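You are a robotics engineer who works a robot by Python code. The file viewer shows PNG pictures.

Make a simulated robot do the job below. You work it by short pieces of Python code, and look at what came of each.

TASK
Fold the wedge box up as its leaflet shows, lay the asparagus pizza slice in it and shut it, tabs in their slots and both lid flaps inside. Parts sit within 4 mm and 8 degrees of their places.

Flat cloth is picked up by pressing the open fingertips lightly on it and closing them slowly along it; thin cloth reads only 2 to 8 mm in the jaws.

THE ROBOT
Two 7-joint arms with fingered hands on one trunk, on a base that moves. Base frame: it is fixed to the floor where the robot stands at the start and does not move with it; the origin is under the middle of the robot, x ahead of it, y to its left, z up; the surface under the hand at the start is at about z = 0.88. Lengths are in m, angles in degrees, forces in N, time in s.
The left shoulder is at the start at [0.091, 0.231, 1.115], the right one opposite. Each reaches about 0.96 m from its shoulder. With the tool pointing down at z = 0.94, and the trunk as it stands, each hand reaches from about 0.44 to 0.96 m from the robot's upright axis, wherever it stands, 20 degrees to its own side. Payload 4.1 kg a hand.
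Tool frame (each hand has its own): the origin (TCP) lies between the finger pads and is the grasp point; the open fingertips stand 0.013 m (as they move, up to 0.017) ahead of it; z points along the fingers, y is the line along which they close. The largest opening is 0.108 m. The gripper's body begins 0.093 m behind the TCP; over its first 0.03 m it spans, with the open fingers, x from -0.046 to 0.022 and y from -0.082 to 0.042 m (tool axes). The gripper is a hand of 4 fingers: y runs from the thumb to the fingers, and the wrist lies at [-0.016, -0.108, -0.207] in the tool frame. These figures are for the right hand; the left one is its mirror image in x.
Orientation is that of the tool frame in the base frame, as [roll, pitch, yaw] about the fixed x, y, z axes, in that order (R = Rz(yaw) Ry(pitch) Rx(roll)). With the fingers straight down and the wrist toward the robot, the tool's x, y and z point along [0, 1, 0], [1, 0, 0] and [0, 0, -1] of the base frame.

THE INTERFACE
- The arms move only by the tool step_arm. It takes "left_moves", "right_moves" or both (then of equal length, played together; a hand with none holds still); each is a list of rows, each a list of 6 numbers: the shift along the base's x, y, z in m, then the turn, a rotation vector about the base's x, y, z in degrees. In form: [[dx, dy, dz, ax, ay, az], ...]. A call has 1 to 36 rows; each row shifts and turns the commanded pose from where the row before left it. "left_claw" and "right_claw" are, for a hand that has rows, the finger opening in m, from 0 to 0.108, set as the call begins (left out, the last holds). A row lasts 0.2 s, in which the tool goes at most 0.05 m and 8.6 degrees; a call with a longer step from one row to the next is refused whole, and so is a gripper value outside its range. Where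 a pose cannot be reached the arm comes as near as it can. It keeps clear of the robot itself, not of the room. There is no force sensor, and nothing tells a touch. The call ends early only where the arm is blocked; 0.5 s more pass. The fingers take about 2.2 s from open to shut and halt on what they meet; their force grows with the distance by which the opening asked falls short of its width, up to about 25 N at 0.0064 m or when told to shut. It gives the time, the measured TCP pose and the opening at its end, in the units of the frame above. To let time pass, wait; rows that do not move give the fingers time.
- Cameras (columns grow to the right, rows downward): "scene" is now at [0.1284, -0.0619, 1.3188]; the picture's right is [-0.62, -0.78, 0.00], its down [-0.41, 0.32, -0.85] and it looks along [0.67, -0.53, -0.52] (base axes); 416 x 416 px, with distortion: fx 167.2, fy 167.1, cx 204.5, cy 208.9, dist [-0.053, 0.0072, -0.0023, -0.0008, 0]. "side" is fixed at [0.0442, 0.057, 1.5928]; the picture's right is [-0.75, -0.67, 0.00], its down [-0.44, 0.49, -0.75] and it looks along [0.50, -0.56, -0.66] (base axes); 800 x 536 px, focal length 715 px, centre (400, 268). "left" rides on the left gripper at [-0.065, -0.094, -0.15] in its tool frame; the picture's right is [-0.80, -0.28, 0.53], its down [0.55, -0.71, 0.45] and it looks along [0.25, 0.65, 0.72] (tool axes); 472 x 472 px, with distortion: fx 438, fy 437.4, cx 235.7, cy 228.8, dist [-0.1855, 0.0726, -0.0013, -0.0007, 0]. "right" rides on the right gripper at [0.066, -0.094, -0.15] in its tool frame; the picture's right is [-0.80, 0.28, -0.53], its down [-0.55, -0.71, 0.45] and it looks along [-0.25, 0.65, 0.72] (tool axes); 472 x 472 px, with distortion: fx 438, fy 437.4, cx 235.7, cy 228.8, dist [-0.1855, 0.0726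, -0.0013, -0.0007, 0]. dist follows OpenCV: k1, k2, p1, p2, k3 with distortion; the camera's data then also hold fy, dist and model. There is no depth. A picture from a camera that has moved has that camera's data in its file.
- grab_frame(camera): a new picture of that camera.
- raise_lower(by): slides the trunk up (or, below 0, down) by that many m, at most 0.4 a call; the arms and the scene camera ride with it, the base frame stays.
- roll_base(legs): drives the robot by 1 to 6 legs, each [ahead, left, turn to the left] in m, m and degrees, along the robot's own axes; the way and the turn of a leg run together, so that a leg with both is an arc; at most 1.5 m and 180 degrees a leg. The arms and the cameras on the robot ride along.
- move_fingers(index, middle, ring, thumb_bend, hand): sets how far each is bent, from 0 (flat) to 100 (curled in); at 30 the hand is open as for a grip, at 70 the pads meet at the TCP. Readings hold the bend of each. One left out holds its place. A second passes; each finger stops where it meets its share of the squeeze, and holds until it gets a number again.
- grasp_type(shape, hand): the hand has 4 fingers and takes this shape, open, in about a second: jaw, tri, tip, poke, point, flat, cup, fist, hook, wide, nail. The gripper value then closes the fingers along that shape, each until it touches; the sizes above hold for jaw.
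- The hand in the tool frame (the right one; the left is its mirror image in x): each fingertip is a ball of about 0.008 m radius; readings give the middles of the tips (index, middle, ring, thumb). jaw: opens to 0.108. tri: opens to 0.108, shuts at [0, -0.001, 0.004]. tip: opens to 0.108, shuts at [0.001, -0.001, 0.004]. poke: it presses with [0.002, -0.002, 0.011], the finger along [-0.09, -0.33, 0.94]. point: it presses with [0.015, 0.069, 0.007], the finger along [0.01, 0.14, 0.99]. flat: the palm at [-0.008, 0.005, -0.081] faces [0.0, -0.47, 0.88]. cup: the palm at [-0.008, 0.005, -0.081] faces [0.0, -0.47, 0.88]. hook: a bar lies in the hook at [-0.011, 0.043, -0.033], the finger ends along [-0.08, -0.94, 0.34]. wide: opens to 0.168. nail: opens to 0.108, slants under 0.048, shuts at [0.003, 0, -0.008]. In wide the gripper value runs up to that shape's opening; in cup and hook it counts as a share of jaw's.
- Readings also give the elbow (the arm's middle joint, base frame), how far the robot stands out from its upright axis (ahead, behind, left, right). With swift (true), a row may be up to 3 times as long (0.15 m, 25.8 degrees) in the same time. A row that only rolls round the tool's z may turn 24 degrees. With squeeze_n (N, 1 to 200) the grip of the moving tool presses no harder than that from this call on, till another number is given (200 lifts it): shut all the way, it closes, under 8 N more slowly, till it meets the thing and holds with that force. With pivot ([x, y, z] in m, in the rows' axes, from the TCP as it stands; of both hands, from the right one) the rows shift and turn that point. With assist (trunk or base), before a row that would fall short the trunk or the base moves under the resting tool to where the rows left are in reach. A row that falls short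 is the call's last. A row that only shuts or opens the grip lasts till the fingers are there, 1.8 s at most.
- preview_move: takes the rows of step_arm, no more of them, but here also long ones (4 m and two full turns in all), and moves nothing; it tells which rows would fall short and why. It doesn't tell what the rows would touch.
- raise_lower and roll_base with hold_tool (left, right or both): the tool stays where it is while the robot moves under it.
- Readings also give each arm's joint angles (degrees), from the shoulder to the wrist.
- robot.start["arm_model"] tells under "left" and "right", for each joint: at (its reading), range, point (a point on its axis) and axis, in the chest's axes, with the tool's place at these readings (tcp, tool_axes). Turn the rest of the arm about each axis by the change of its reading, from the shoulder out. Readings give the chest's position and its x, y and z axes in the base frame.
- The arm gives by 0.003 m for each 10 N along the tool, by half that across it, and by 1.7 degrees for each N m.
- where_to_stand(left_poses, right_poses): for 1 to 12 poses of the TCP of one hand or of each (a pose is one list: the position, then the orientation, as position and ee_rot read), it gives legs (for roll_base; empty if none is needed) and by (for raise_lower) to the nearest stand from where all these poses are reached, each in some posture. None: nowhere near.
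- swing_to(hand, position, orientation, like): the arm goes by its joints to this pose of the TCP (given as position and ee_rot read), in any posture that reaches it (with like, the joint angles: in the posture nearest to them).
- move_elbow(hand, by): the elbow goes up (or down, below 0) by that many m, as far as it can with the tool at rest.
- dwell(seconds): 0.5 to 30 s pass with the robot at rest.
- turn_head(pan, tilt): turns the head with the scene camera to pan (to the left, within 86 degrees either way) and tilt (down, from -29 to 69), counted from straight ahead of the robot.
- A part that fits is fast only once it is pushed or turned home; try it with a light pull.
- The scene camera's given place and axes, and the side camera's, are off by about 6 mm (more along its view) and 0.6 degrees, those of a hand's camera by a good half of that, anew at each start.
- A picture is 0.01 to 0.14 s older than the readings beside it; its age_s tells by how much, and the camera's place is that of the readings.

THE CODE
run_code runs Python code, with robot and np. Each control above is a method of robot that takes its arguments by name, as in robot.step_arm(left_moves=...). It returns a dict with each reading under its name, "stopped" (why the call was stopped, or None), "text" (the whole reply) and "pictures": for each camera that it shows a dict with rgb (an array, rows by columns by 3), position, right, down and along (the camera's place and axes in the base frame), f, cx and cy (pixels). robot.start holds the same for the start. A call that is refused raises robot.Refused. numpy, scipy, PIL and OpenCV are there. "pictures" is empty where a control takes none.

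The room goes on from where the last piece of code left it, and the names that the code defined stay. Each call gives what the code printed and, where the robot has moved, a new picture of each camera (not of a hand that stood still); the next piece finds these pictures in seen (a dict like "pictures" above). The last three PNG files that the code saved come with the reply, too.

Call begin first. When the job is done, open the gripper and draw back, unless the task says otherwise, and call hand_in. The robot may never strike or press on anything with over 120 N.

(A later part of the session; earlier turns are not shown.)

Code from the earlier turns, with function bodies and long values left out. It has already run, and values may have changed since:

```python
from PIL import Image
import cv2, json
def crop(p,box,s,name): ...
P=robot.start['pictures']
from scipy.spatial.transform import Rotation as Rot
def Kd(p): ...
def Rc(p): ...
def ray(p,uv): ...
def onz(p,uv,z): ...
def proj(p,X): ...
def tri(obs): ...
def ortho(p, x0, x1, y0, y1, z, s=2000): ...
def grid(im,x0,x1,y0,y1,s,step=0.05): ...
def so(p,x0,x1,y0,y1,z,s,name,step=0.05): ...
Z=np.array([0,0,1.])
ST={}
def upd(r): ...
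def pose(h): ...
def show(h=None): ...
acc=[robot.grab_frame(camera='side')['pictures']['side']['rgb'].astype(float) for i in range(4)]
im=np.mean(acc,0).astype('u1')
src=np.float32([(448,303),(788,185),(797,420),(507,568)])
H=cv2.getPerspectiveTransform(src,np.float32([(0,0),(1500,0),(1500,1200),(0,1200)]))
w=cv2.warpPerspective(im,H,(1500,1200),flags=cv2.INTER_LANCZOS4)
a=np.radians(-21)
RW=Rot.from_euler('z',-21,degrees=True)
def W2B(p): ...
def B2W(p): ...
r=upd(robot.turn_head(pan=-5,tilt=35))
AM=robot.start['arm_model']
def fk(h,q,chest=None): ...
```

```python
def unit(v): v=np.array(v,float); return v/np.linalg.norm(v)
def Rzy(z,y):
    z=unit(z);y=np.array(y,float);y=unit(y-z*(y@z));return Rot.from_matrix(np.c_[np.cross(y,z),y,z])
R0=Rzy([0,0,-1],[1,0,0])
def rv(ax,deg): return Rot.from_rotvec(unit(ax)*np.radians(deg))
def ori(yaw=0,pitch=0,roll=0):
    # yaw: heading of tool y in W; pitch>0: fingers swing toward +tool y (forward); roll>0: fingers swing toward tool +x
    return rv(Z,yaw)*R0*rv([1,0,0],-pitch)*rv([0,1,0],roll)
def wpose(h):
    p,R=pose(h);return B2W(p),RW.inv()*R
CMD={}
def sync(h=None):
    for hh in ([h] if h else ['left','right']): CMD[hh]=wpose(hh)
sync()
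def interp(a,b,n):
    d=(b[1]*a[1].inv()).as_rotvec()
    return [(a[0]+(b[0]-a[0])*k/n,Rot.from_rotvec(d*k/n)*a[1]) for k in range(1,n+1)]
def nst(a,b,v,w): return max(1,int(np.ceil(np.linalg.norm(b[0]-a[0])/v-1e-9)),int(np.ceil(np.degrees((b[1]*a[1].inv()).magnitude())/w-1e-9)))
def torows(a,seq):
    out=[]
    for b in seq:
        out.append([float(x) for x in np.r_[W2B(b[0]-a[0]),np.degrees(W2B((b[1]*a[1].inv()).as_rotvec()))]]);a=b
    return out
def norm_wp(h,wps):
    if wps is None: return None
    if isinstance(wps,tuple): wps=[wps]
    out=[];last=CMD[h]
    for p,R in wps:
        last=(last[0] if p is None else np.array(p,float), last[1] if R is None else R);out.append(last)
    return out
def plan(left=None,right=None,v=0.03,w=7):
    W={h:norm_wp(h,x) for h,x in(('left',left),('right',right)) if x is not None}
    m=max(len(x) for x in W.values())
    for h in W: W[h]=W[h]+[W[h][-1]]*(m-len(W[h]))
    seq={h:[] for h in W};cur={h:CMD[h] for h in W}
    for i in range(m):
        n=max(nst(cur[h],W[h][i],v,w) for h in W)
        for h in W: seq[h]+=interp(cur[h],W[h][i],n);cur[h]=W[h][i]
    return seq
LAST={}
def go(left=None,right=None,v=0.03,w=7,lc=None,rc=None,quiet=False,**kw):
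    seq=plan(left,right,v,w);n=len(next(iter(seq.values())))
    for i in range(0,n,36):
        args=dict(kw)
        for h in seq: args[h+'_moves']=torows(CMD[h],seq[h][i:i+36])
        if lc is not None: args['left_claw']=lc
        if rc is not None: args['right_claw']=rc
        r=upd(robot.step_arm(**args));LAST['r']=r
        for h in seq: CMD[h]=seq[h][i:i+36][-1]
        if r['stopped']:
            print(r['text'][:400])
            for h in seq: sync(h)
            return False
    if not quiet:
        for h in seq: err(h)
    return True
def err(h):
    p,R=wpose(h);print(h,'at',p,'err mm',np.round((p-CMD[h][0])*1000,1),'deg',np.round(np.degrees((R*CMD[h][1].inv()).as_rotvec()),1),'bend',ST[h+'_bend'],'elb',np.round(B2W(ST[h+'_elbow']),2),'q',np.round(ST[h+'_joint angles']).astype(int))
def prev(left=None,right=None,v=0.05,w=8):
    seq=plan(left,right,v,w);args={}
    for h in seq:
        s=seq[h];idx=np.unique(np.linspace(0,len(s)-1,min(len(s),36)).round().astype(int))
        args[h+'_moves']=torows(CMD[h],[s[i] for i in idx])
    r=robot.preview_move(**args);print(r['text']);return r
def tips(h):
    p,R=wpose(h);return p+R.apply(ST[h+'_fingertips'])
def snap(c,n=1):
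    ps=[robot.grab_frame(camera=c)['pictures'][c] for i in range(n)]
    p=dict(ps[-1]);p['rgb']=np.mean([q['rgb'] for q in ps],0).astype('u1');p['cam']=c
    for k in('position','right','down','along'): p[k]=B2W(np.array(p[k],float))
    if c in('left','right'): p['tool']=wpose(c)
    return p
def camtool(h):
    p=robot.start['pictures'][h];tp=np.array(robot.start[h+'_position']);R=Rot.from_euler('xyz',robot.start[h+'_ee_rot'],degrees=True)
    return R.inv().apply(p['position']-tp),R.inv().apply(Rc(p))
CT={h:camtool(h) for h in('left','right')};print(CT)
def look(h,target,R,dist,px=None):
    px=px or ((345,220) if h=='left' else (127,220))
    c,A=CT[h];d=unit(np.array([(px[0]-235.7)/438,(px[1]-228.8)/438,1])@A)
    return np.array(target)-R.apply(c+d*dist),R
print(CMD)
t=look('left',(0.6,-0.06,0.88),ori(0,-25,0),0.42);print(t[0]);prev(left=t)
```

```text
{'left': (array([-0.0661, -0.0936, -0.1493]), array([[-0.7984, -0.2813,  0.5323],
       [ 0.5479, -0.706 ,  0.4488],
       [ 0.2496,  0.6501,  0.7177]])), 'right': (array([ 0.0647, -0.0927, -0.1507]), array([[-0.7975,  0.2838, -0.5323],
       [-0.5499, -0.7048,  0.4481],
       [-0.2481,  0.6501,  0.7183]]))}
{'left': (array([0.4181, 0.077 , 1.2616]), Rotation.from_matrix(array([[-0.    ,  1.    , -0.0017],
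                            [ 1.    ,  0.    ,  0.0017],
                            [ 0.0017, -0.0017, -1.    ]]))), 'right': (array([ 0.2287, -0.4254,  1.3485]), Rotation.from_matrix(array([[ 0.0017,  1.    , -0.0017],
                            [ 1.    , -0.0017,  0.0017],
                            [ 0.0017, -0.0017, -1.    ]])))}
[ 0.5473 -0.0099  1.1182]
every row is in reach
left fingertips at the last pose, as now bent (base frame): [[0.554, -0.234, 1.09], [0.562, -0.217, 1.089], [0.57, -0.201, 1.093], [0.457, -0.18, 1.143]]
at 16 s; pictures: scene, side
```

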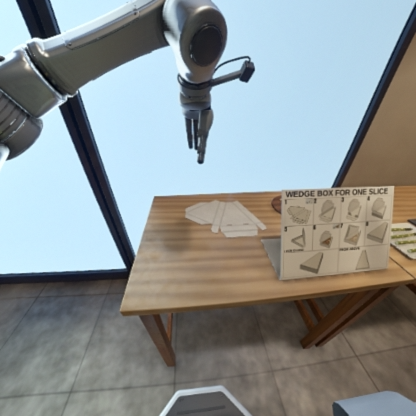

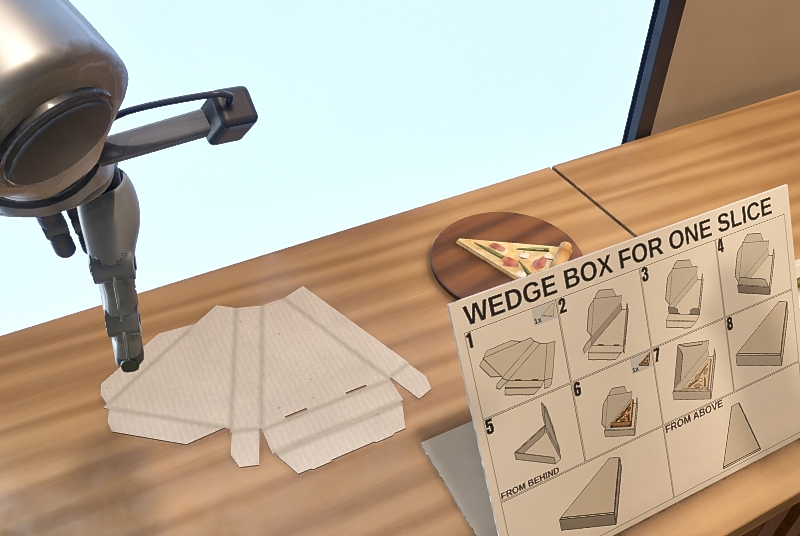

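```python
VL=[]
for tg,R,d in [((0.62,-0.05,0.88),ori(0,-25,0),0.45),((0.60,-0.07,0.88),ori(-40,-10,0),0.42),((0.6,-0.05,0.88),ori(15,0,0),0.40),((0.55,-0.08,0.88),ori(-15,10,0),0.30)]:
    t=look('left',tg,R,d);print(t[0])
    go(left=t);robot.dwell(seconds=0.5);upd(robot.dwell(seconds=0.5));VL.append(snap('left',2))
def tile(ims,cols,s=1,name='a.png'):
    ims=[i['rgb'] if isinstance(i,dict) else i for i in ims]
    hh=max(i.shape[0] for i in ims);ww=max(i.shape[1] for i in ims)
    rows=(len(ims)+cols-1)//cols;out=np.zeros((hh*rows,ww*cols,3),'u1')
    for k,i in enumerate(ims): out[k//cols*hh:k//cols*hh+i.shape[0],k%cols*ww:k%cols*ww+i.shape[1]]=i
    Image.fromarray(out).resize((int(ww*cols*s),int(hh*rows*s)),Image.BICUBIC).save(name)
tile(VL,2,1.5)
```

```text
[ 0.562  -0.0011  1.1477]
left at [0.5544 0.0044 1.1564] err mm [-7.6  5.4  8.7] deg [-0.3 -1.8  0. ] bend [30.0, 30.0, 30.0, 30.0] elb [0.25 0.18 1.31] q [ 112    3  -64    3  -98   93 -157]
[0.546  0.0407 1.0964]
left at [0.5362 0.0476 1.1047] err mm [-9.8  6.9  8.3] deg [-1.2 -1.4 -0.1] bend [30.0, 30.0, 30.0, 30.0] elb [0.3  0.38 1.23] q [  92   27  -55   59 -100   80 -170]
[ 0.4546 -0.0363  1.0573]
left at [ 0.4427 -0.0308  1.0641] err mm [-11.9   5.5   6.8] deg [ 0.2 -2.1  0.1] bend [30.0, 30.0, 30.0, 30.0] elb [0.3  0.29 1.26] q [ 100   17  -66   78 -122  101  -89]
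[ 0.4727 -0.0027  0.9604]
left at [0.4606 0.0022 0.9693] err mm [-12.1   4.9   8.9] deg [-0.4 -2.1 -0.1] bend [30.0, 30.0, 30.0, 30.0] elb [0.31 0.39 1.2 ] q [  89   28  -73   96 -135   75 -103]
at 28 s; pictures: scene, left, side, a.png
```

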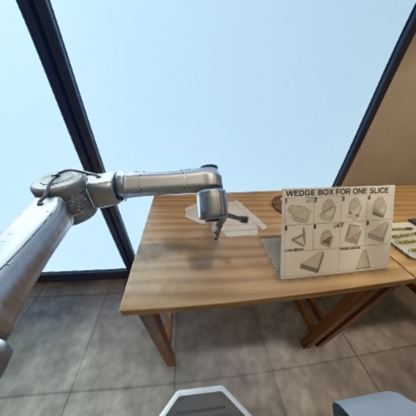

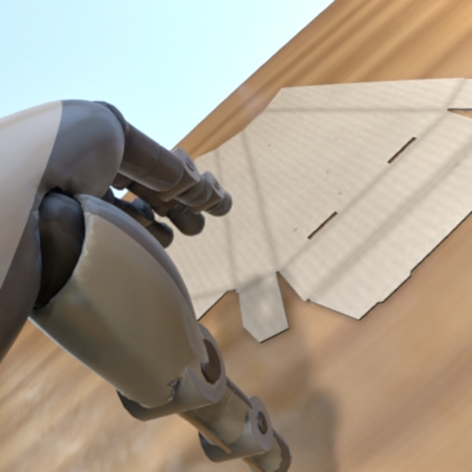

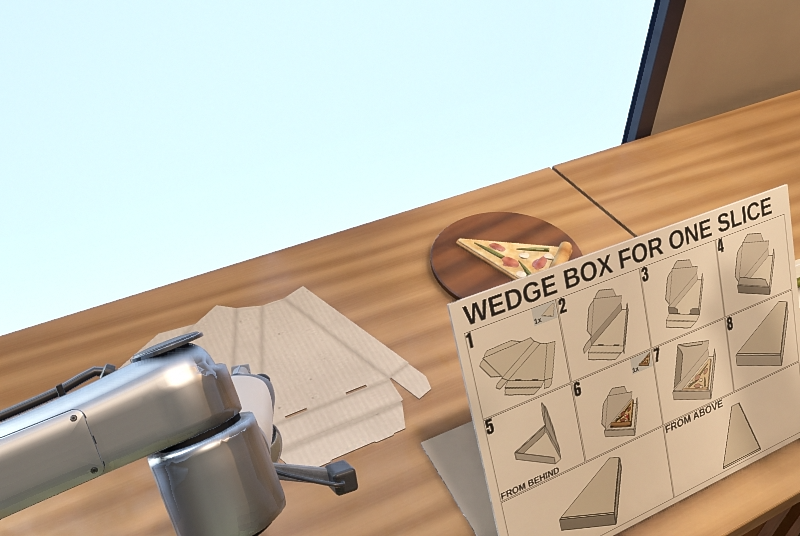

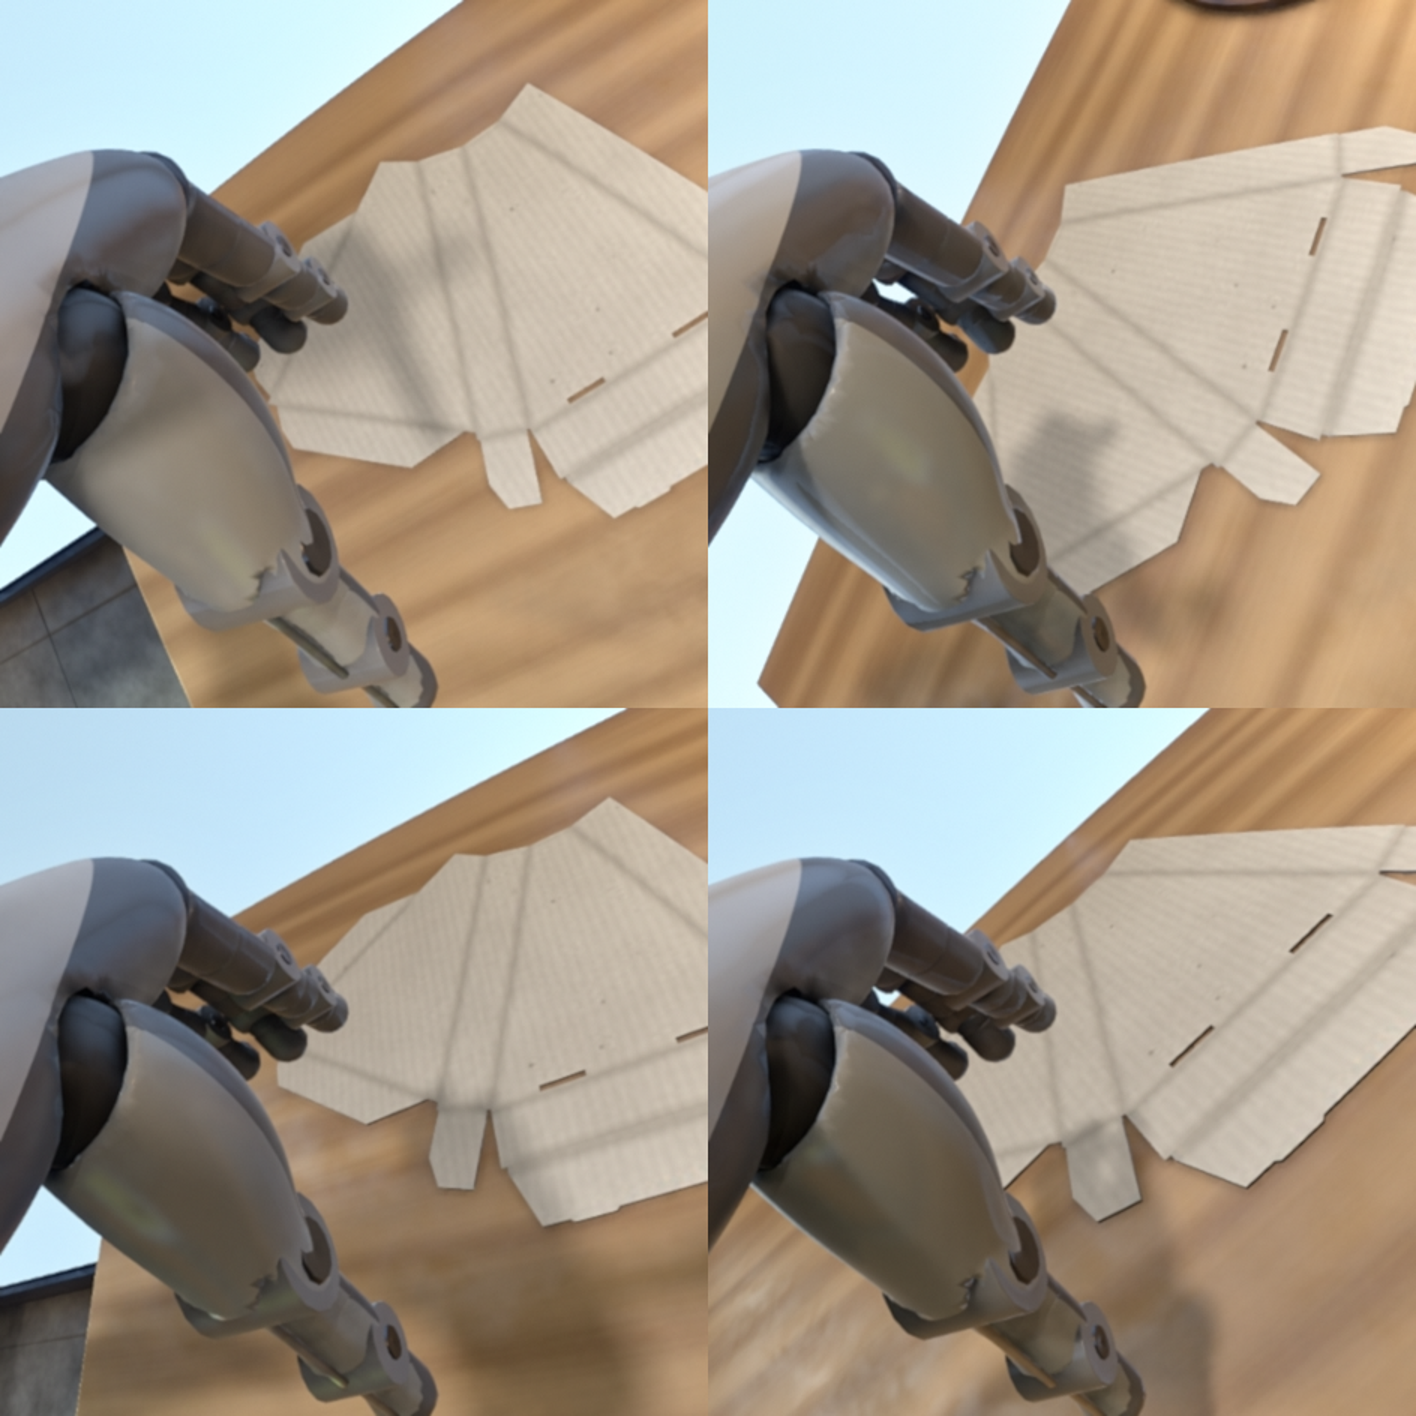

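```python
SIDE0=dict(P['side']);SIDE0['cam']='side'
for k in('position','right','down','along'): SIDE0[k]=B2W(np.array(SIDE0[k],float))
print(onz(SIDE0,[(0,536),(200,536),(400,536),(0,340)],0.88))
sync()
go(left=((0.40,0.28,1.12),ori(-20)))
VR=[]
sync('right')
go(right=((0.35,-0.15,1.32),ori(0)))
for tg,R,d in [((0.6,-0.04,0.88),ori(0,-10,0),0.52),((0.58,-0.04,0.88),ori(35,0,0),0.42)]:
    t=look('right',tg,R,d);print(t[0]);prev(right=t)
```

```text
[[ 0.5559  0.2702  0.88  ]
 [ 0.4587  0.0818  0.88  ]
 [ 0.3616 -0.1066  0.88  ]
 [ 0.8619  0.2463  0.88  ]]
left at [0.4009 0.2815 1.1193] err mm [ 0.9  1.5 -0.7] deg [-0.1  0.4  0.2] bend [30.0, 30.0, 30.0, 30.0] elb [0.17 0.63 1.28] q [  87   72  -61  111  -96   72 -138]
right at [ 0.3505 -0.1505  1.3189] err mm [ 0.5 -0.5 -1.1] deg [ 0.1  0.1 -0.1] bend [30.0, 30.0, 30.0, 30.0] elb [-0.03 -0.37  1.45] q [-16 137  54 114 114 -70  55]
[ 0.4437 -0.085   1.1856]
right hand would fall short: row 4 (row 4: joint 2 at its end (1 is at the shoulder); short by 0.011 m and 1.0 degrees; another posture of the arm reaches the last pose; with assist the robot looks for a place from which the rows are in reach)
right fingertips at the last pose, as now bent (base frame): [[0.442, -0.252, 1.171], [0.436, -0.27, 1.171], [0.43, -0.287, 1.175], [0.324, -0.223, 1.194]]
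[ 0.4857 -0.1656  1.0722]
every row is in reach
right fingertips at the last pose, as now bent (base frame): [[0.451, -0.305, 1.068], [0.456, -0.324, 1.068], [0.461, -0.341, 1.072], [0.336, -0.35, 1.07]]
at 35 s; pictures: scene, right, left, side
```

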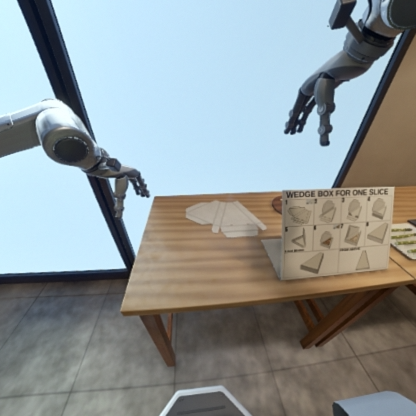

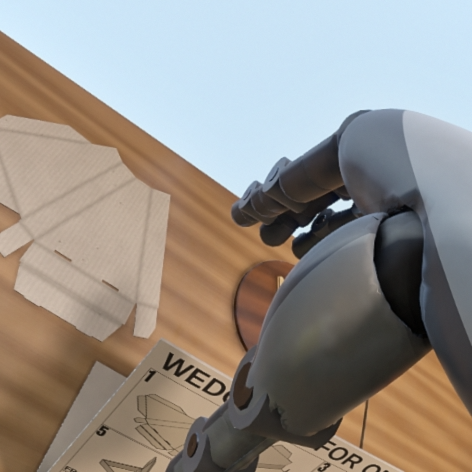

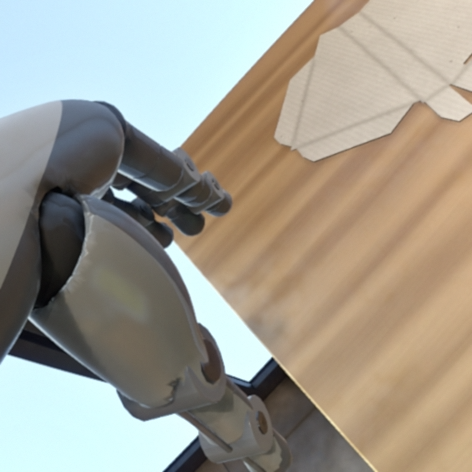

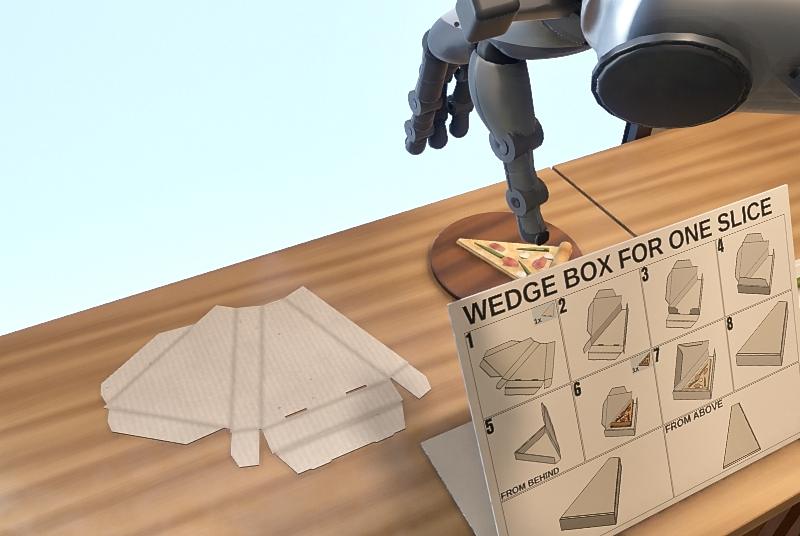

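```python
upd(robot.dwell(seconds=0.5));VR=[snap('right',2)];VL.append(snap('left',2))
from scipy.optimize import least_squares
def chestW(u=None,v=None,head=None,z=None):
    if u is None:
        return B2W(np.array(ST['chest position'])),RW.inv().as_matrix()@np.array(ST['chest axes']).T
    return np.array([u,v,z]),rv(Z,head).as_matrix()
def fkw(h,q,ch=None): return fk(h,q,ch or chestW())
def ik(h,p,R,q0,ch=None,wq=0.002):
    ch=ch or chestW();lo,hi=np.array(AM[h]['range']).T;Rm=R.as_matrix();q0=np.clip(q0,lo+1,hi-1)
    def f(q):
        t,Rt,pts,ax=fk(h,q,ch)
        return np.r_[(t-p)*1000,np.degrees(Rot.from_matrix(Rt@Rm.T).as_rotvec())*3,(q-q0)*wq*10]
    s=least_squares(f,q0,bounds=(lo,hi),max_nfev=60);e=f(s.x)
    return s.x,np.linalg.norm(e[:3]),np.linalg.norm(e[3:6])/3
print(chestW())
for q in([87,72,61,111,96,-72,138],[87,72,61,111,96,-72,60]):
    t,Rt,pts,ax=fkw('right',q);print(t,Rt,pts)
t,Rt,pts,ax=fkw('left',ST['left_joint angles']);print(t,Rt,pts)
for q0 in([87,50,61,80,96,-90,110],ST['right_joint angles']):
    q,e1,e2=ik('right',np.array([0.42,-0.03,1.22]),ori(0),np.array(q0,float));print(q,e1,e2,fkw('right',q)[2][3])
```

```text
(array([-0.1649,  0.1165,  1.1694]), array([[ 1.    ,  0.0013,  0.0032],
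       [-0.0013,  1.    , -0.    ],
       [-0.0033,  0.    ,  1.    ]]))
[-0.1398 -0.3787  1.705 ] [[-0.3765  0.8093 -0.4508]
 [-0.7292  0.0412  0.6831]
 [ 0.5715  0.5859  0.5746]] [[-0.0985 -0.0469  1.1701]
 [-0.0768 -0.1144  1.1898]
 [-0.0109 -0.2051  1.2145]
 [ 0.1214 -0.4272  1.2923]
 [ 0.0408 -0.4563  1.3618]
 [-0.128  -0.5126  1.5133]
 [-0.121  -0.4813  1.558 ]]
[-0.1078 -0.3475  1.6781] [[-0.9759 -0.0653  0.2084]
 [ 0.2184 -0.2891  0.9321]
 [-0.0005  0.9551  0.2964]] [[-0.0985 -0.0469  1.1701]
 [-0.0768 -0.1144  1.1898]
 [-0.0109 -0.2051  1.2145]
 [ 0.1214 -0.4272  1.2923]
 [ 0.0408 -0.4563  1.3618]
 [-0.128  -0.5126  1.5133]
 [-0.121  -0.4813  1.558 ]]
[0.3967 0.285  1.1224] [[ 0.3381  0.9411 -0.0037]
 [ 0.9411 -0.3381 -0.0029]
 [-0.004  -0.0026 -1.    ]] [[-0.0981  0.2844  1.1694]
 [-0.0763  0.3519  1.189 ]
 [-0.0109  0.4429  1.2139]
 [ 0.1651  0.6362  1.2812]
 [ 0.2414  0.5628  1.3115]
 [ 0.3011  0.3375  1.3295]
 [ 0.3322  0.3261  1.2855]]
[  80.3588   50.7437  -33.9904  121.9582   71.3864 -115.       74.1976] 0.0030310936720193762 0.00481999291287565 [ 0.2512 -0.3124  1.2181]
[-59.1604 147.      89.5273 115.9581  88.1897 -72.4447  76.0302] 3.7404370181622877 1.6365554312946822 [ 0.1138 -0.3381  1.3935]
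at 35 s; pictures: scene, side
```

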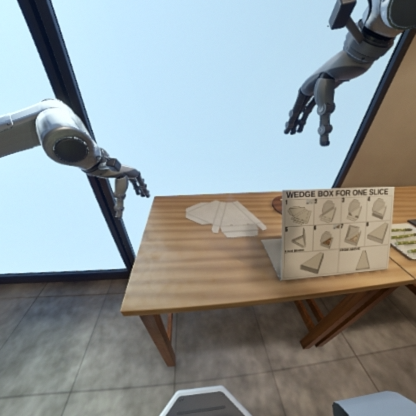

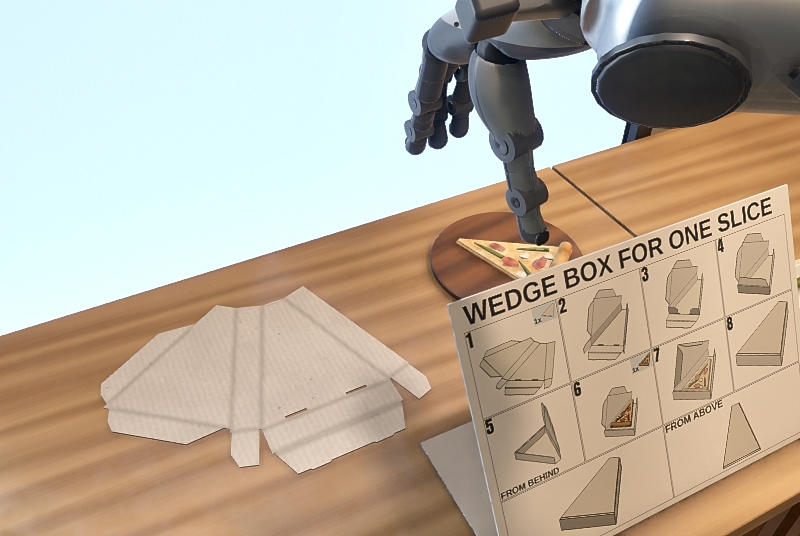

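```python
# leaflet (W frame): left edge v=-0.18, right v=-0.54; bottom u=0.265,z=.88 ; top u=0.42,z=1.14
def leafdist(p):
    a=np.array([0.265,0.88]);b=np.array([0.425,1.145]);x=np.array([p[0],p[2]])
    t=np.clip((x-a)@(b-a)/((b-a)@(b-a)),0,1);d=np.linalg.norm(x-a-t*(b-a))
    dv=max(p[1]+0.175,-0.55-p[1],0)
    return np.hypot(d,dv)
def spheres(h,q,ch=None):
    t,Rt,pts,ax=fkw(h,q,ch);S=[];m=1 if h=='right' else -1
    for a,b,r in((pts[2],pts[3],0.06),(pts[3],pts[4],0.06),(pts[4],pts[5],0.05),(pts[5],pts[6],0.055)):
        for k in np.linspace(0,1,5): S.append((a+(b-a)*k,r))
    for l,r in(((-0.016,-0.07,-0.14),0.045),((-0.012,-0.02,-0.10),0.04),((-0.01,0.03,-0.07),0.035),((-0.01,0.06,-0.02),0.03),((-0.005,-0.055,-0.03),0.02),((0.066,-0.094,-0.15),0.025)):
        S.append((t+Rt@(np.array(l)*[m,1,1]),r))
    return S
def clear_leaf(h,q,ch=None): return min(leafdist(p)-r for p,r in spheres(h,q,ch))
pt=np.array([0.38,-0.08,1.28])
q1,e1,e2=ik('right',pt,ori(0),np.array([110,60,-65,100,100,-90,120.]));print(q1,e1,e2)
q0=np.array(ST['right_joint angles'])
for k in np.linspace(0,1,11):
    q=q0+(q1-q0)*k;t,Rt,pts,ax=fkw('right',q);print(t,pts[3],round(clear_leaf('right',q),3))
```

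```text
[108.156   75.9526 -63.318  124.0654  92.8317 -91.0896  73.836 ] 0.0031785896513690536 0.00225393264420069
[ 0.3458 -0.1477  1.3222] [-0.0283 -0.3677  1.4548] 0.169
[ 0.3322 -0.211   1.3411] [-0.0658 -0.3972  1.4345] 0.192
[ 0.3202 -0.2607  1.3437] [-0.0885 -0.4254  1.404 ] 0.198
[ 0.3154 -0.2926  1.333 ] [-0.094  -0.4498  1.3687] 0.187
[ 0.3203 -0.3042  1.3148] [-0.0824 -0.4684  1.3343] 0.166
[ 0.3334 -0.295   1.2956] [-0.0557 -0.4791  1.3065] 0.141
[ 0.3507 -0.2673  1.2803] [-0.0179 -0.4803  1.2899] 0.121
[ 0.367  -0.2255  1.2715] [ 0.0257 -0.4714  1.2876] 0.11
[ 0.3782 -0.1759  1.2692] [ 0.0687 -0.4521  1.301 ] 0.109
[ 0.3824 -0.1252  1.2724] [ 0.1049 -0.4233  1.3292] 0.119
[ 0.38 -0.08  1.28] [ 0.1289 -0.3863  1.3695] 0.147
at 35 s; pictures: none, as the robot has not moved
```

```python
def swing(h,p,R,like=None):
    kw=dict(hand=h,position=[float(x) for x in W2B(p)],orientation=[float(x) for x in (RW*R).as_euler('xyz',degrees=True)])
    if like is not None: kw['like']=[float(x) for x in like]
    r=upd(robot.swing_to(**kw));CMD[h]=(np.array(p,float),R);err(h);sync(h)
swing('right',pt,ori(0),q1)
def simpath(h,wps,ch=None,q=None,verbose=True):
    seq=plan(**{h:wps},v=0.04,w=10)[h];q=np.array(ST[h+'_joint angles'],float) if q is None else q;mn=9;me=0
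    for p,R in seq:
        q,e1,e2=ik(h,p,R,q,ch);mn=min(mn,clear_leaf(h,q,ch));me=max(me,e1)
    if verbose: print(h,'leaf clear %.3f'%mn,'ikerr %.1f'%me,np.round(q))
    return mn,me,q
for tg,R,d in [((0.6,-0.04,0.88),ori(-10,-10,0),0.5),((0.56,-0.02,0.88),ori(-20,5,0),0.36),((0.58,0.0,0.88),ori(20,0,0),0.42)]:
    t=look('right',tg,R,d);print(t[0]);mn,me,q=simpath('right',t)
    if mn>0.03 and me<1:
        sync('right');go(right=t);upd(robot.dwell(seconds=0.8));VR.append(snap('right',2))
tile(VR,2,1.5)
```

```text
right at [ 0.3799 -0.0801  1.2797] err mm [-0.1 -0.1 -0.3] deg [-0.  -0.  -0.1] bend [30.0, 30.0, 30.0, 30.0] elb [ 0.12 -0.39  1.37] q [110  76 -64 124  94 -91  74]
[ 0.4465 -0.0594  1.1675]
right leaf clear 0.099 ikerr 0.0 [101.  66. -73. 116.  87. -89.  82.]
right at [ 0.445  -0.0583  1.1675] err mm [-1.6  1.1  0. ] deg [-0.1  0.   0.4] bend [30.0, 30.0, 30.0, 30.0] elb [ 0.19 -0.35  1.33] q [101  66 -73 116  87 -89  82]
[ 0.4234 -0.0246  1.0126]
right leaf clear 0.088 ikerr 0.0 [ 88.  58. -85. 134.  52. -95. 117.]
right at [ 0.4228 -0.0247  1.0134] err mm [-0.5 -0.1  0.8] deg [ 0.2  0.2 -0.3] bend [30.0, 30.0, 30.0, 30.0] elb [ 0.23 -0.33  1.26] q [ 90  58 -86 134  54 -94 118]
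[ 0.4564 -0.0969  1.0722]
right leaf clear 0.028 ikerr 0.0 [ 90.  77. -81. 125.  72. -58.  56.]
at 45 s; pictures: scene, right, side, a.png
```

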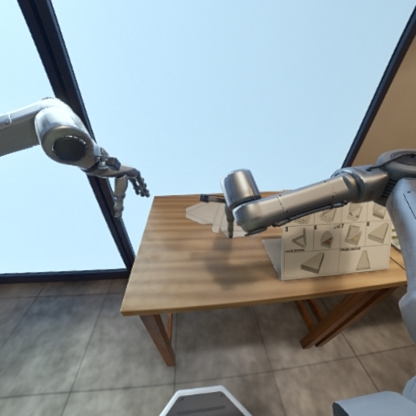

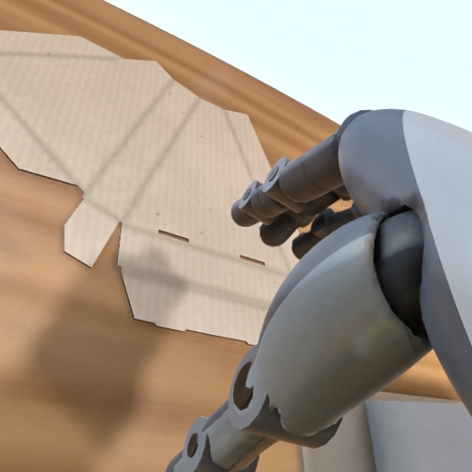

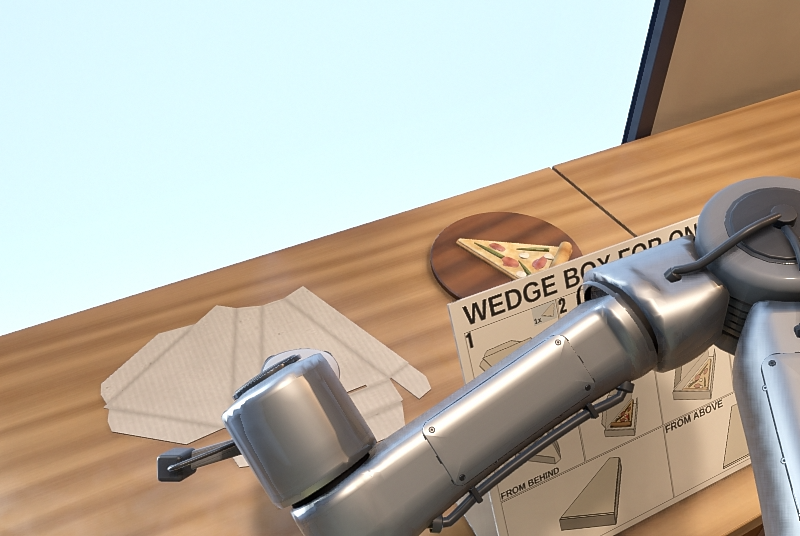

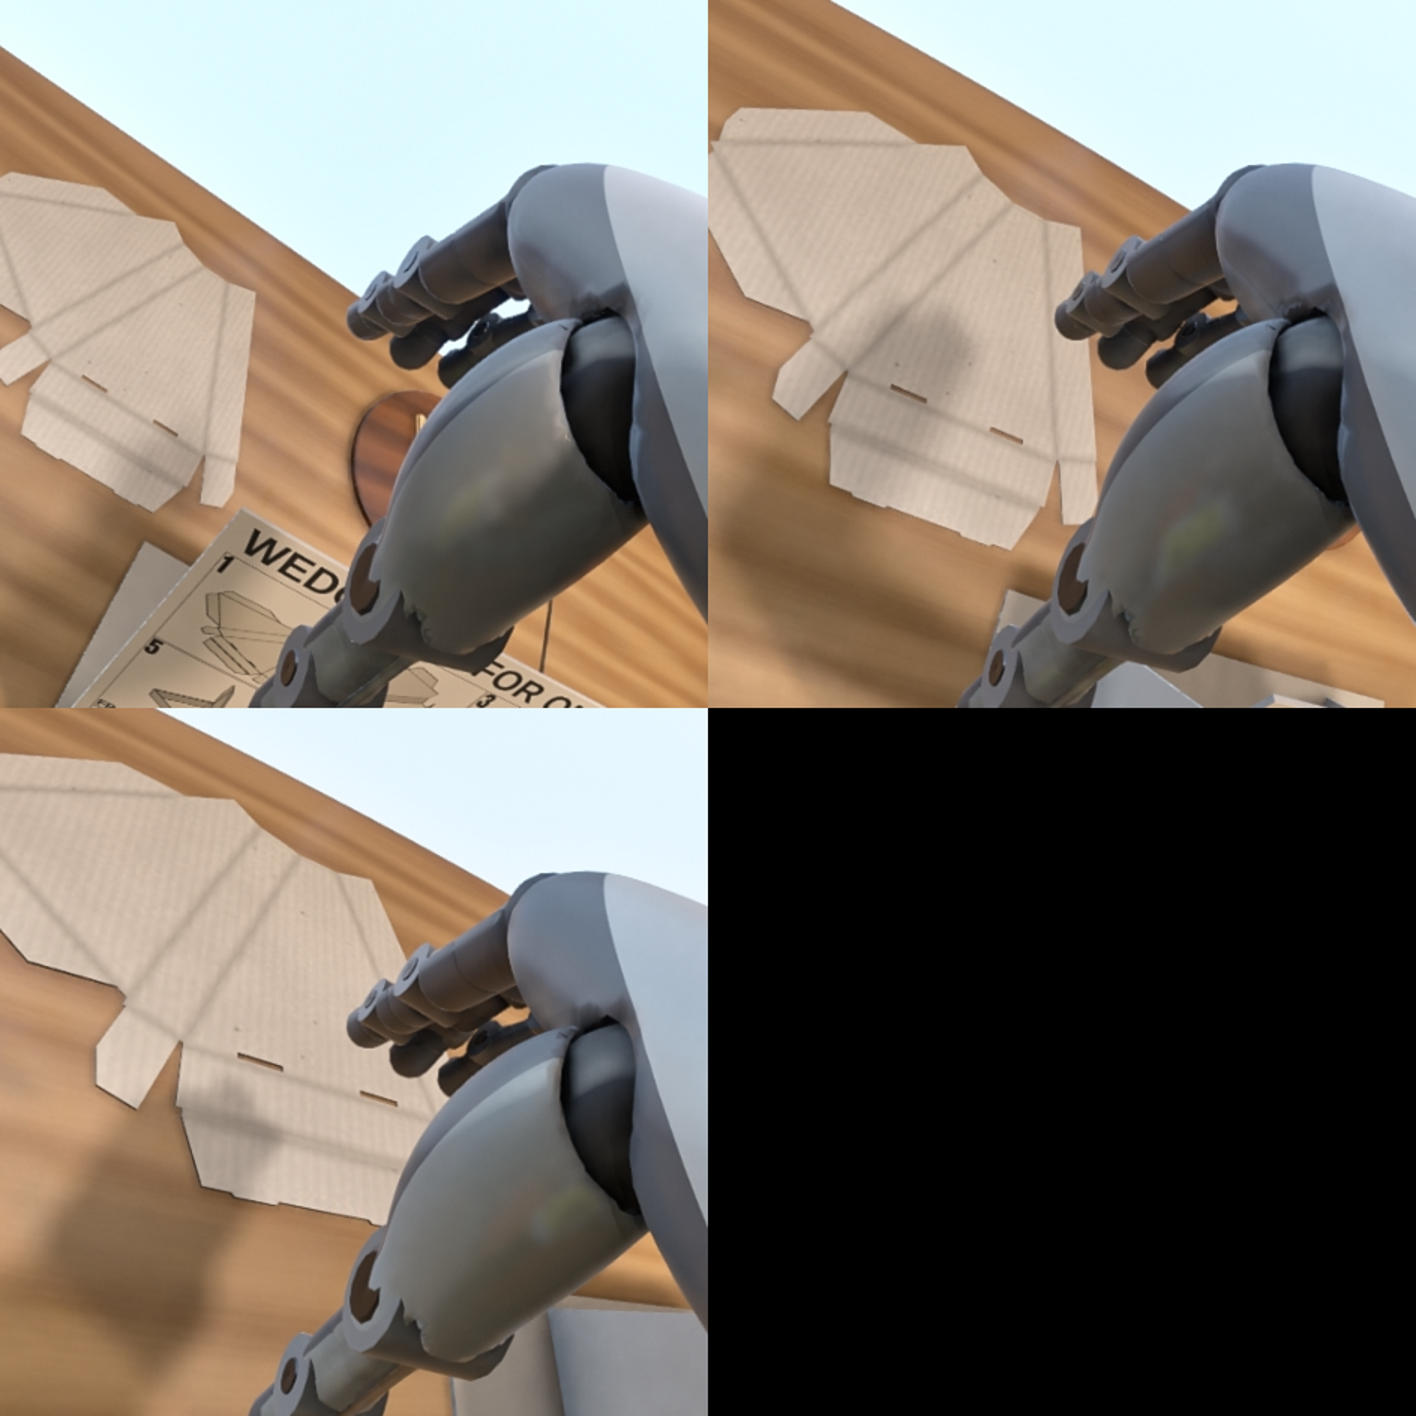

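```python
def cv(d,off,s): return {k:((np.array(v,float)-off+0.5)/s-0.5) for k,v in d.items()}
OBS=[
(VL[0],cv(dict(A=(528,84),B=(381,161),C=(530,429),E1=(510,509),E2=(542,502),F=(615,517),G=(412,467),S1a=(569,402),S1b=(604,380),S2a=(674,334)),(0,0),1.5)),
(VL[1],cv(dict(A=(1066,185),C=(1258,423),D=(1343,175),E1=(1297,505),E2=(1320,473),F=(1397,432),G=(1178,542),S1a=(1272,370),S1b=(1285,331),S2a=(1312,254),S2b=(1324,218)),(708,0),1.5)),
(VL[2],cv(dict(A=(610,797),B=(456,854),C=(489,1109),E1=(439,1188),E2=(473,1189),F=(542,1226),G=(367,1123),S1a=(540,1088),S1b=(585,1073),S2a=(677,1039)),(0,708),1.5)),
(VL[3],cv(dict(A=(1130,841),C=(1125,1115),D=(1381,872),E1=(1099,1221),E2=(1141,1200),F=(1247,1186),S1a=(1171,1064),S1b=(1213,1027),S2a=(1291,951),S2b=(1330,915)),(708,708),1.5)),
(VR[0],cv(dict(A=(255,293),B=(176,222),C=(50,363),D=(202,456),E2=(7,385),F=(22,434),S1a=(83,376),S1b=(106,390),S2a=(154,421),S2b=(178,435),F2=(153,512),H2=(202,502)),(0,0),1.5)),
(VR[1],cv(dict(A=(1080,227),B=(966,146),C=(847,371),D=(1057,459),E1=(772,397),E2=(799,420),F=(831,484),G=(745,296),S1a=(891,386),S1b=(926,400),S2a=(990,431),S2b=(1023,442),F2=(1010,550),H2=(1063,524)),(708,0),1.5)),
(VR[2],cv(dict(A=(372,879),B=(235,800),C=(180,1042),E1=(96,1084),E2=(137,1109),F=(202,1187),G=(27,961),S1a=(238,1055),S1b=(282,1068),S2a=(360,1093),S2b=(397,1104)),(0,708),1.5)),
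(SIDE0,cv(dict(A=(668,48),B=(411,106),C=(542,476),D=(932,324),E1=(479,591),E2=(537,584),F=(655,610),G=(321,521),S1a=(616,441),S1b=(680,416),S2a=(798,369),S2b=(859,347),F2=(975,473),H2=(1018,386)),(-240,-810),3)),
]
names=sorted({k for p,d in OBS for k in d})
CAL={c:np.zeros(6) for c in('left','right','side','scene')}
def cal(p,c6=None):
    if p.get('cal'): return p
    c6=CAL[p['cam']] if c6 is None else c6;q=dict(p);A=Rc(p)
    u,s,vt=np.linalg.svd(A);A=u@vt
    q['position']=p['position']+c6[:3]@A;A2=Rot.from_rotvec(c6[3:]).as_matrix().T@A
    q['right'],q['down'],q['along']=A2;q['cal']=True;return q
X0=np.array([tri([(p,d[n]) for p,d in OBS if n in d])[0] for n in names])
def res(x):
    C={c:x[6*i:6*i+6] for i,c in enumerate(('left','right','side'))};X=x[18:].reshape(-1,3);out=[]
    for p,d in OBS:
        q=cal(p,C[p['cam']]);ks=list(d);out.append((proj(q,X[[names.index(k) for k in ks]])-np.array([d[k] for k in ks])).ravel()/0.7)
    for c in C: s=1 if c=='side' else 0.55;out+= [C[c][:3]/(0.005*s),C[c][3:]/(np.radians(0.5)*s)]
    return np.concatenate(out)
s=least_squares(res,np.r_[np.zeros(18),X0.ravel()],loss='soft_l1');print(np.std(res(np.r_[np.zeros(18),X0.ravel()])),np.std(s.fun))
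for i,c in enumerate(('left','right','side')): CAL[c]=s.x[6*i:6*i+6];print(c,CAL[c][:3]*1000,np.degrees(CAL[c][3:]))
LM=dict(zip(names,s.x[18:].reshape(-1,3)))
for n in names: print(n,LM[n])
for p,d in OBS: ks=list(d);e=proj(cal(p),[LM[k] for k in ks])-np.array([d[k] for k in ks]);print(p['cam'],e.mean(0),e.std(0))
```

```text
3.7666041552899774 0.7995973710424202
left [0.5    5.3579 0.5176] [-0.3859  0.2254 -0.593 ]
right [ 3.2549 -1.3918  4.9134] [-0.1103 -0.4009 -0.2081]
side [-1.4283  2.9373 -2.0225] [-0.2095 -0.0919 -0.3375]
A [ 0.7653 -0.1516  0.881 ]
B [ 0.7856 -0.0287  0.8789]
C [ 0.5528 -0.0152  0.8795]
D [ 0.5526 -0.1884  0.8808]
E1 [0.5139 0.0233 0.8796]
E2 [0.5072 0.0024 0.8796]
F [ 0.4749 -0.0334  0.8811]
F2 [ 0.4742 -0.169   0.884 ]
G [0.5726 0.0695 0.8787]
H2 [ 0.5067 -0.2061  0.8816]
S1a [ 0.5551 -0.0478  0.8813]
S1b [ 0.5556 -0.0748  0.8804]
S2a [ 0.5557 -0.1282  0.8808]
S2b [ 0.5559 -0.1555  0.8805]
left [0.1164 0.397 ] [0.1784 0.4547]
left [-0.0479 -0.2162] [0.2946 0.4297]
left [ 0.007  -0.4105] [0.3563 0.4816]
left [-0.0557  0.238 ] [0.2627 0.3635]
right [0.2637 0.3032] [0.7554 0.759 ]
right [-0.3512 -0.6069] [0.459  0.6666]
right [0.2322 0.2345] [0.3309 0.3649]
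side [0.0026 0.0084] [0.2658 0.31  ]
at 45 s; pictures: none, as the robot has not moved
```

```python
S0=dict(SIDE0);S0['rgb']=im
so(cal(S0),0.45,0.81,-0.25,0.17,0.880,3300,'a.png',0.02)
so(cal(VL[3]),0.46,0.58,-0.17,0.05,0.880,6000,'b.png',0.01)
```

```text
at 45 s; pictures: a.png, b.png
```

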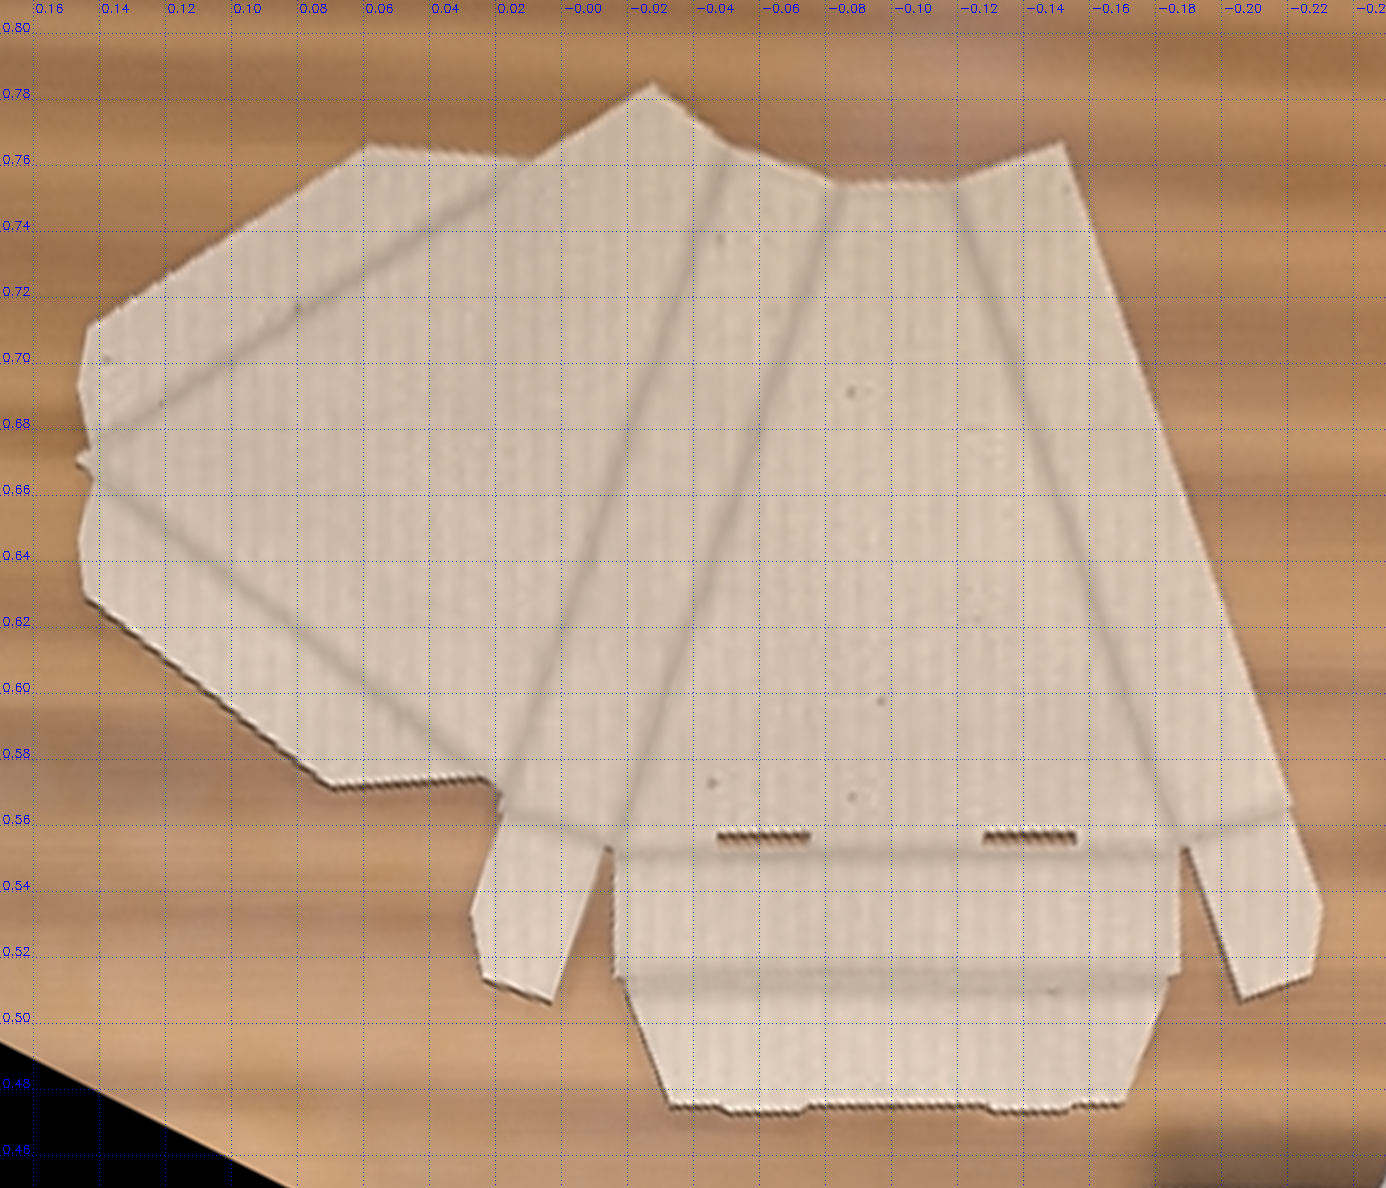

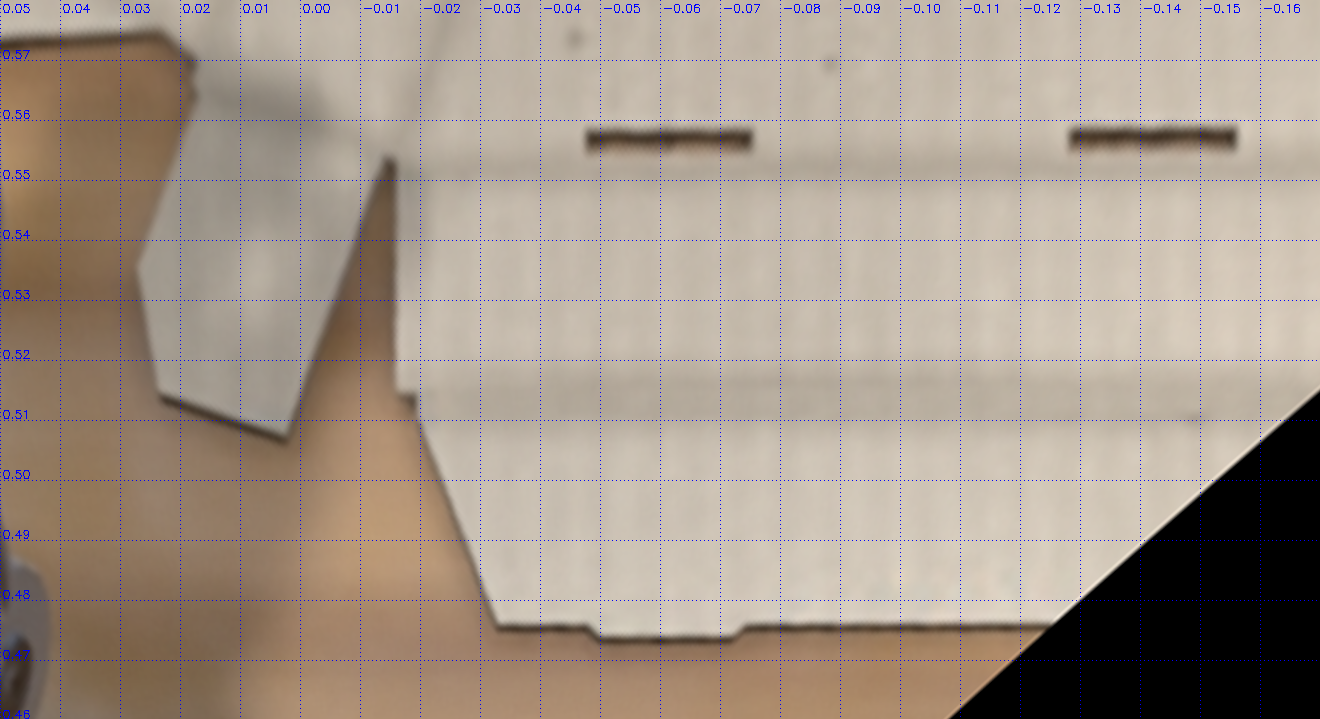

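```python
sync()
go(right=((0.45,0.0,1.03),ori(0)))
r=upd(robot.grasp_type(shape='nail',hand='right'));print(ST['right_fingertips'],ST['right_bend'])
for o in (0.07,0.048,0.03):
    go(right=(None,None),rc=o,quiet=True);upd(robot.dwell(seconds=0.6));print(o,ST['right_opening'],ST['right_fingertips'],ST['right_bend'])
t=look('left',(0.45,0.0,1.04),ori(-55,35,0),0.30,px=(330,170));print(t[0]);simpath('left',t);prev(left=t)
```

```text
right at [ 0.4494 -0.001   1.0306] err mm [-0.6 -1.   0.6] deg [ 0.  -0.1  0.2] bend [30.0, 30.0, 30.0, 30.0] elb [ 0.23 -0.34  1.26] q [ 90  60 -83 128  58 -78  93]
[[0.0003, 0.0569, 0.0046], [-0.0106, -0.0031, -0.0459], [-0.0263, -0.0074, -0.0573], [-0.0071, -0.0602, 0.0024]] [32.0, 90.0, 93.0, 31.0]
0.07 0.07 [[-0.0005, 0.0419, 0.0025], [-0.0096, -0.0041, -0.0508], [-0.0275, -0.0064, -0.0602], [-0.0037, -0.0421, 0.0019]] [44.0, 93.0, 95.0, 46.0]
0.048 0.0476 [[-0.0008, 0.0324, -0.0079], [-0.0096, -0.0041, -0.0508], [-0.0275, -0.0064, -0.0602], [-0.0028, -0.032, -0.0093]] [58.0, 93.0, 95.0, 29.0]
0.03 0.0295 [[0.0006, 0.0227, -0.0075], [-0.0091, -0.0042, -0.0507], [-0.0268, -0.0072, -0.0596], [0.0001, -0.0238, -0.0089]] [67.0, 93.0, 95.0, 29.0]
[0.4289 0.1433 1.0412]
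left leaf clear 0.268 ikerr 0.0 [  68.   64.  -62.  112. -111.   20. -160.]
every row is in reach
left fingertips at the last pose, as now bent (base frame): [[0.454, -0.075, 1.073], [0.473, -0.071, 1.074], [0.49, -0.065, 1.077], [0.446, 0.027, 1.004]]
at 53 s; pictures: scene, right, side
```

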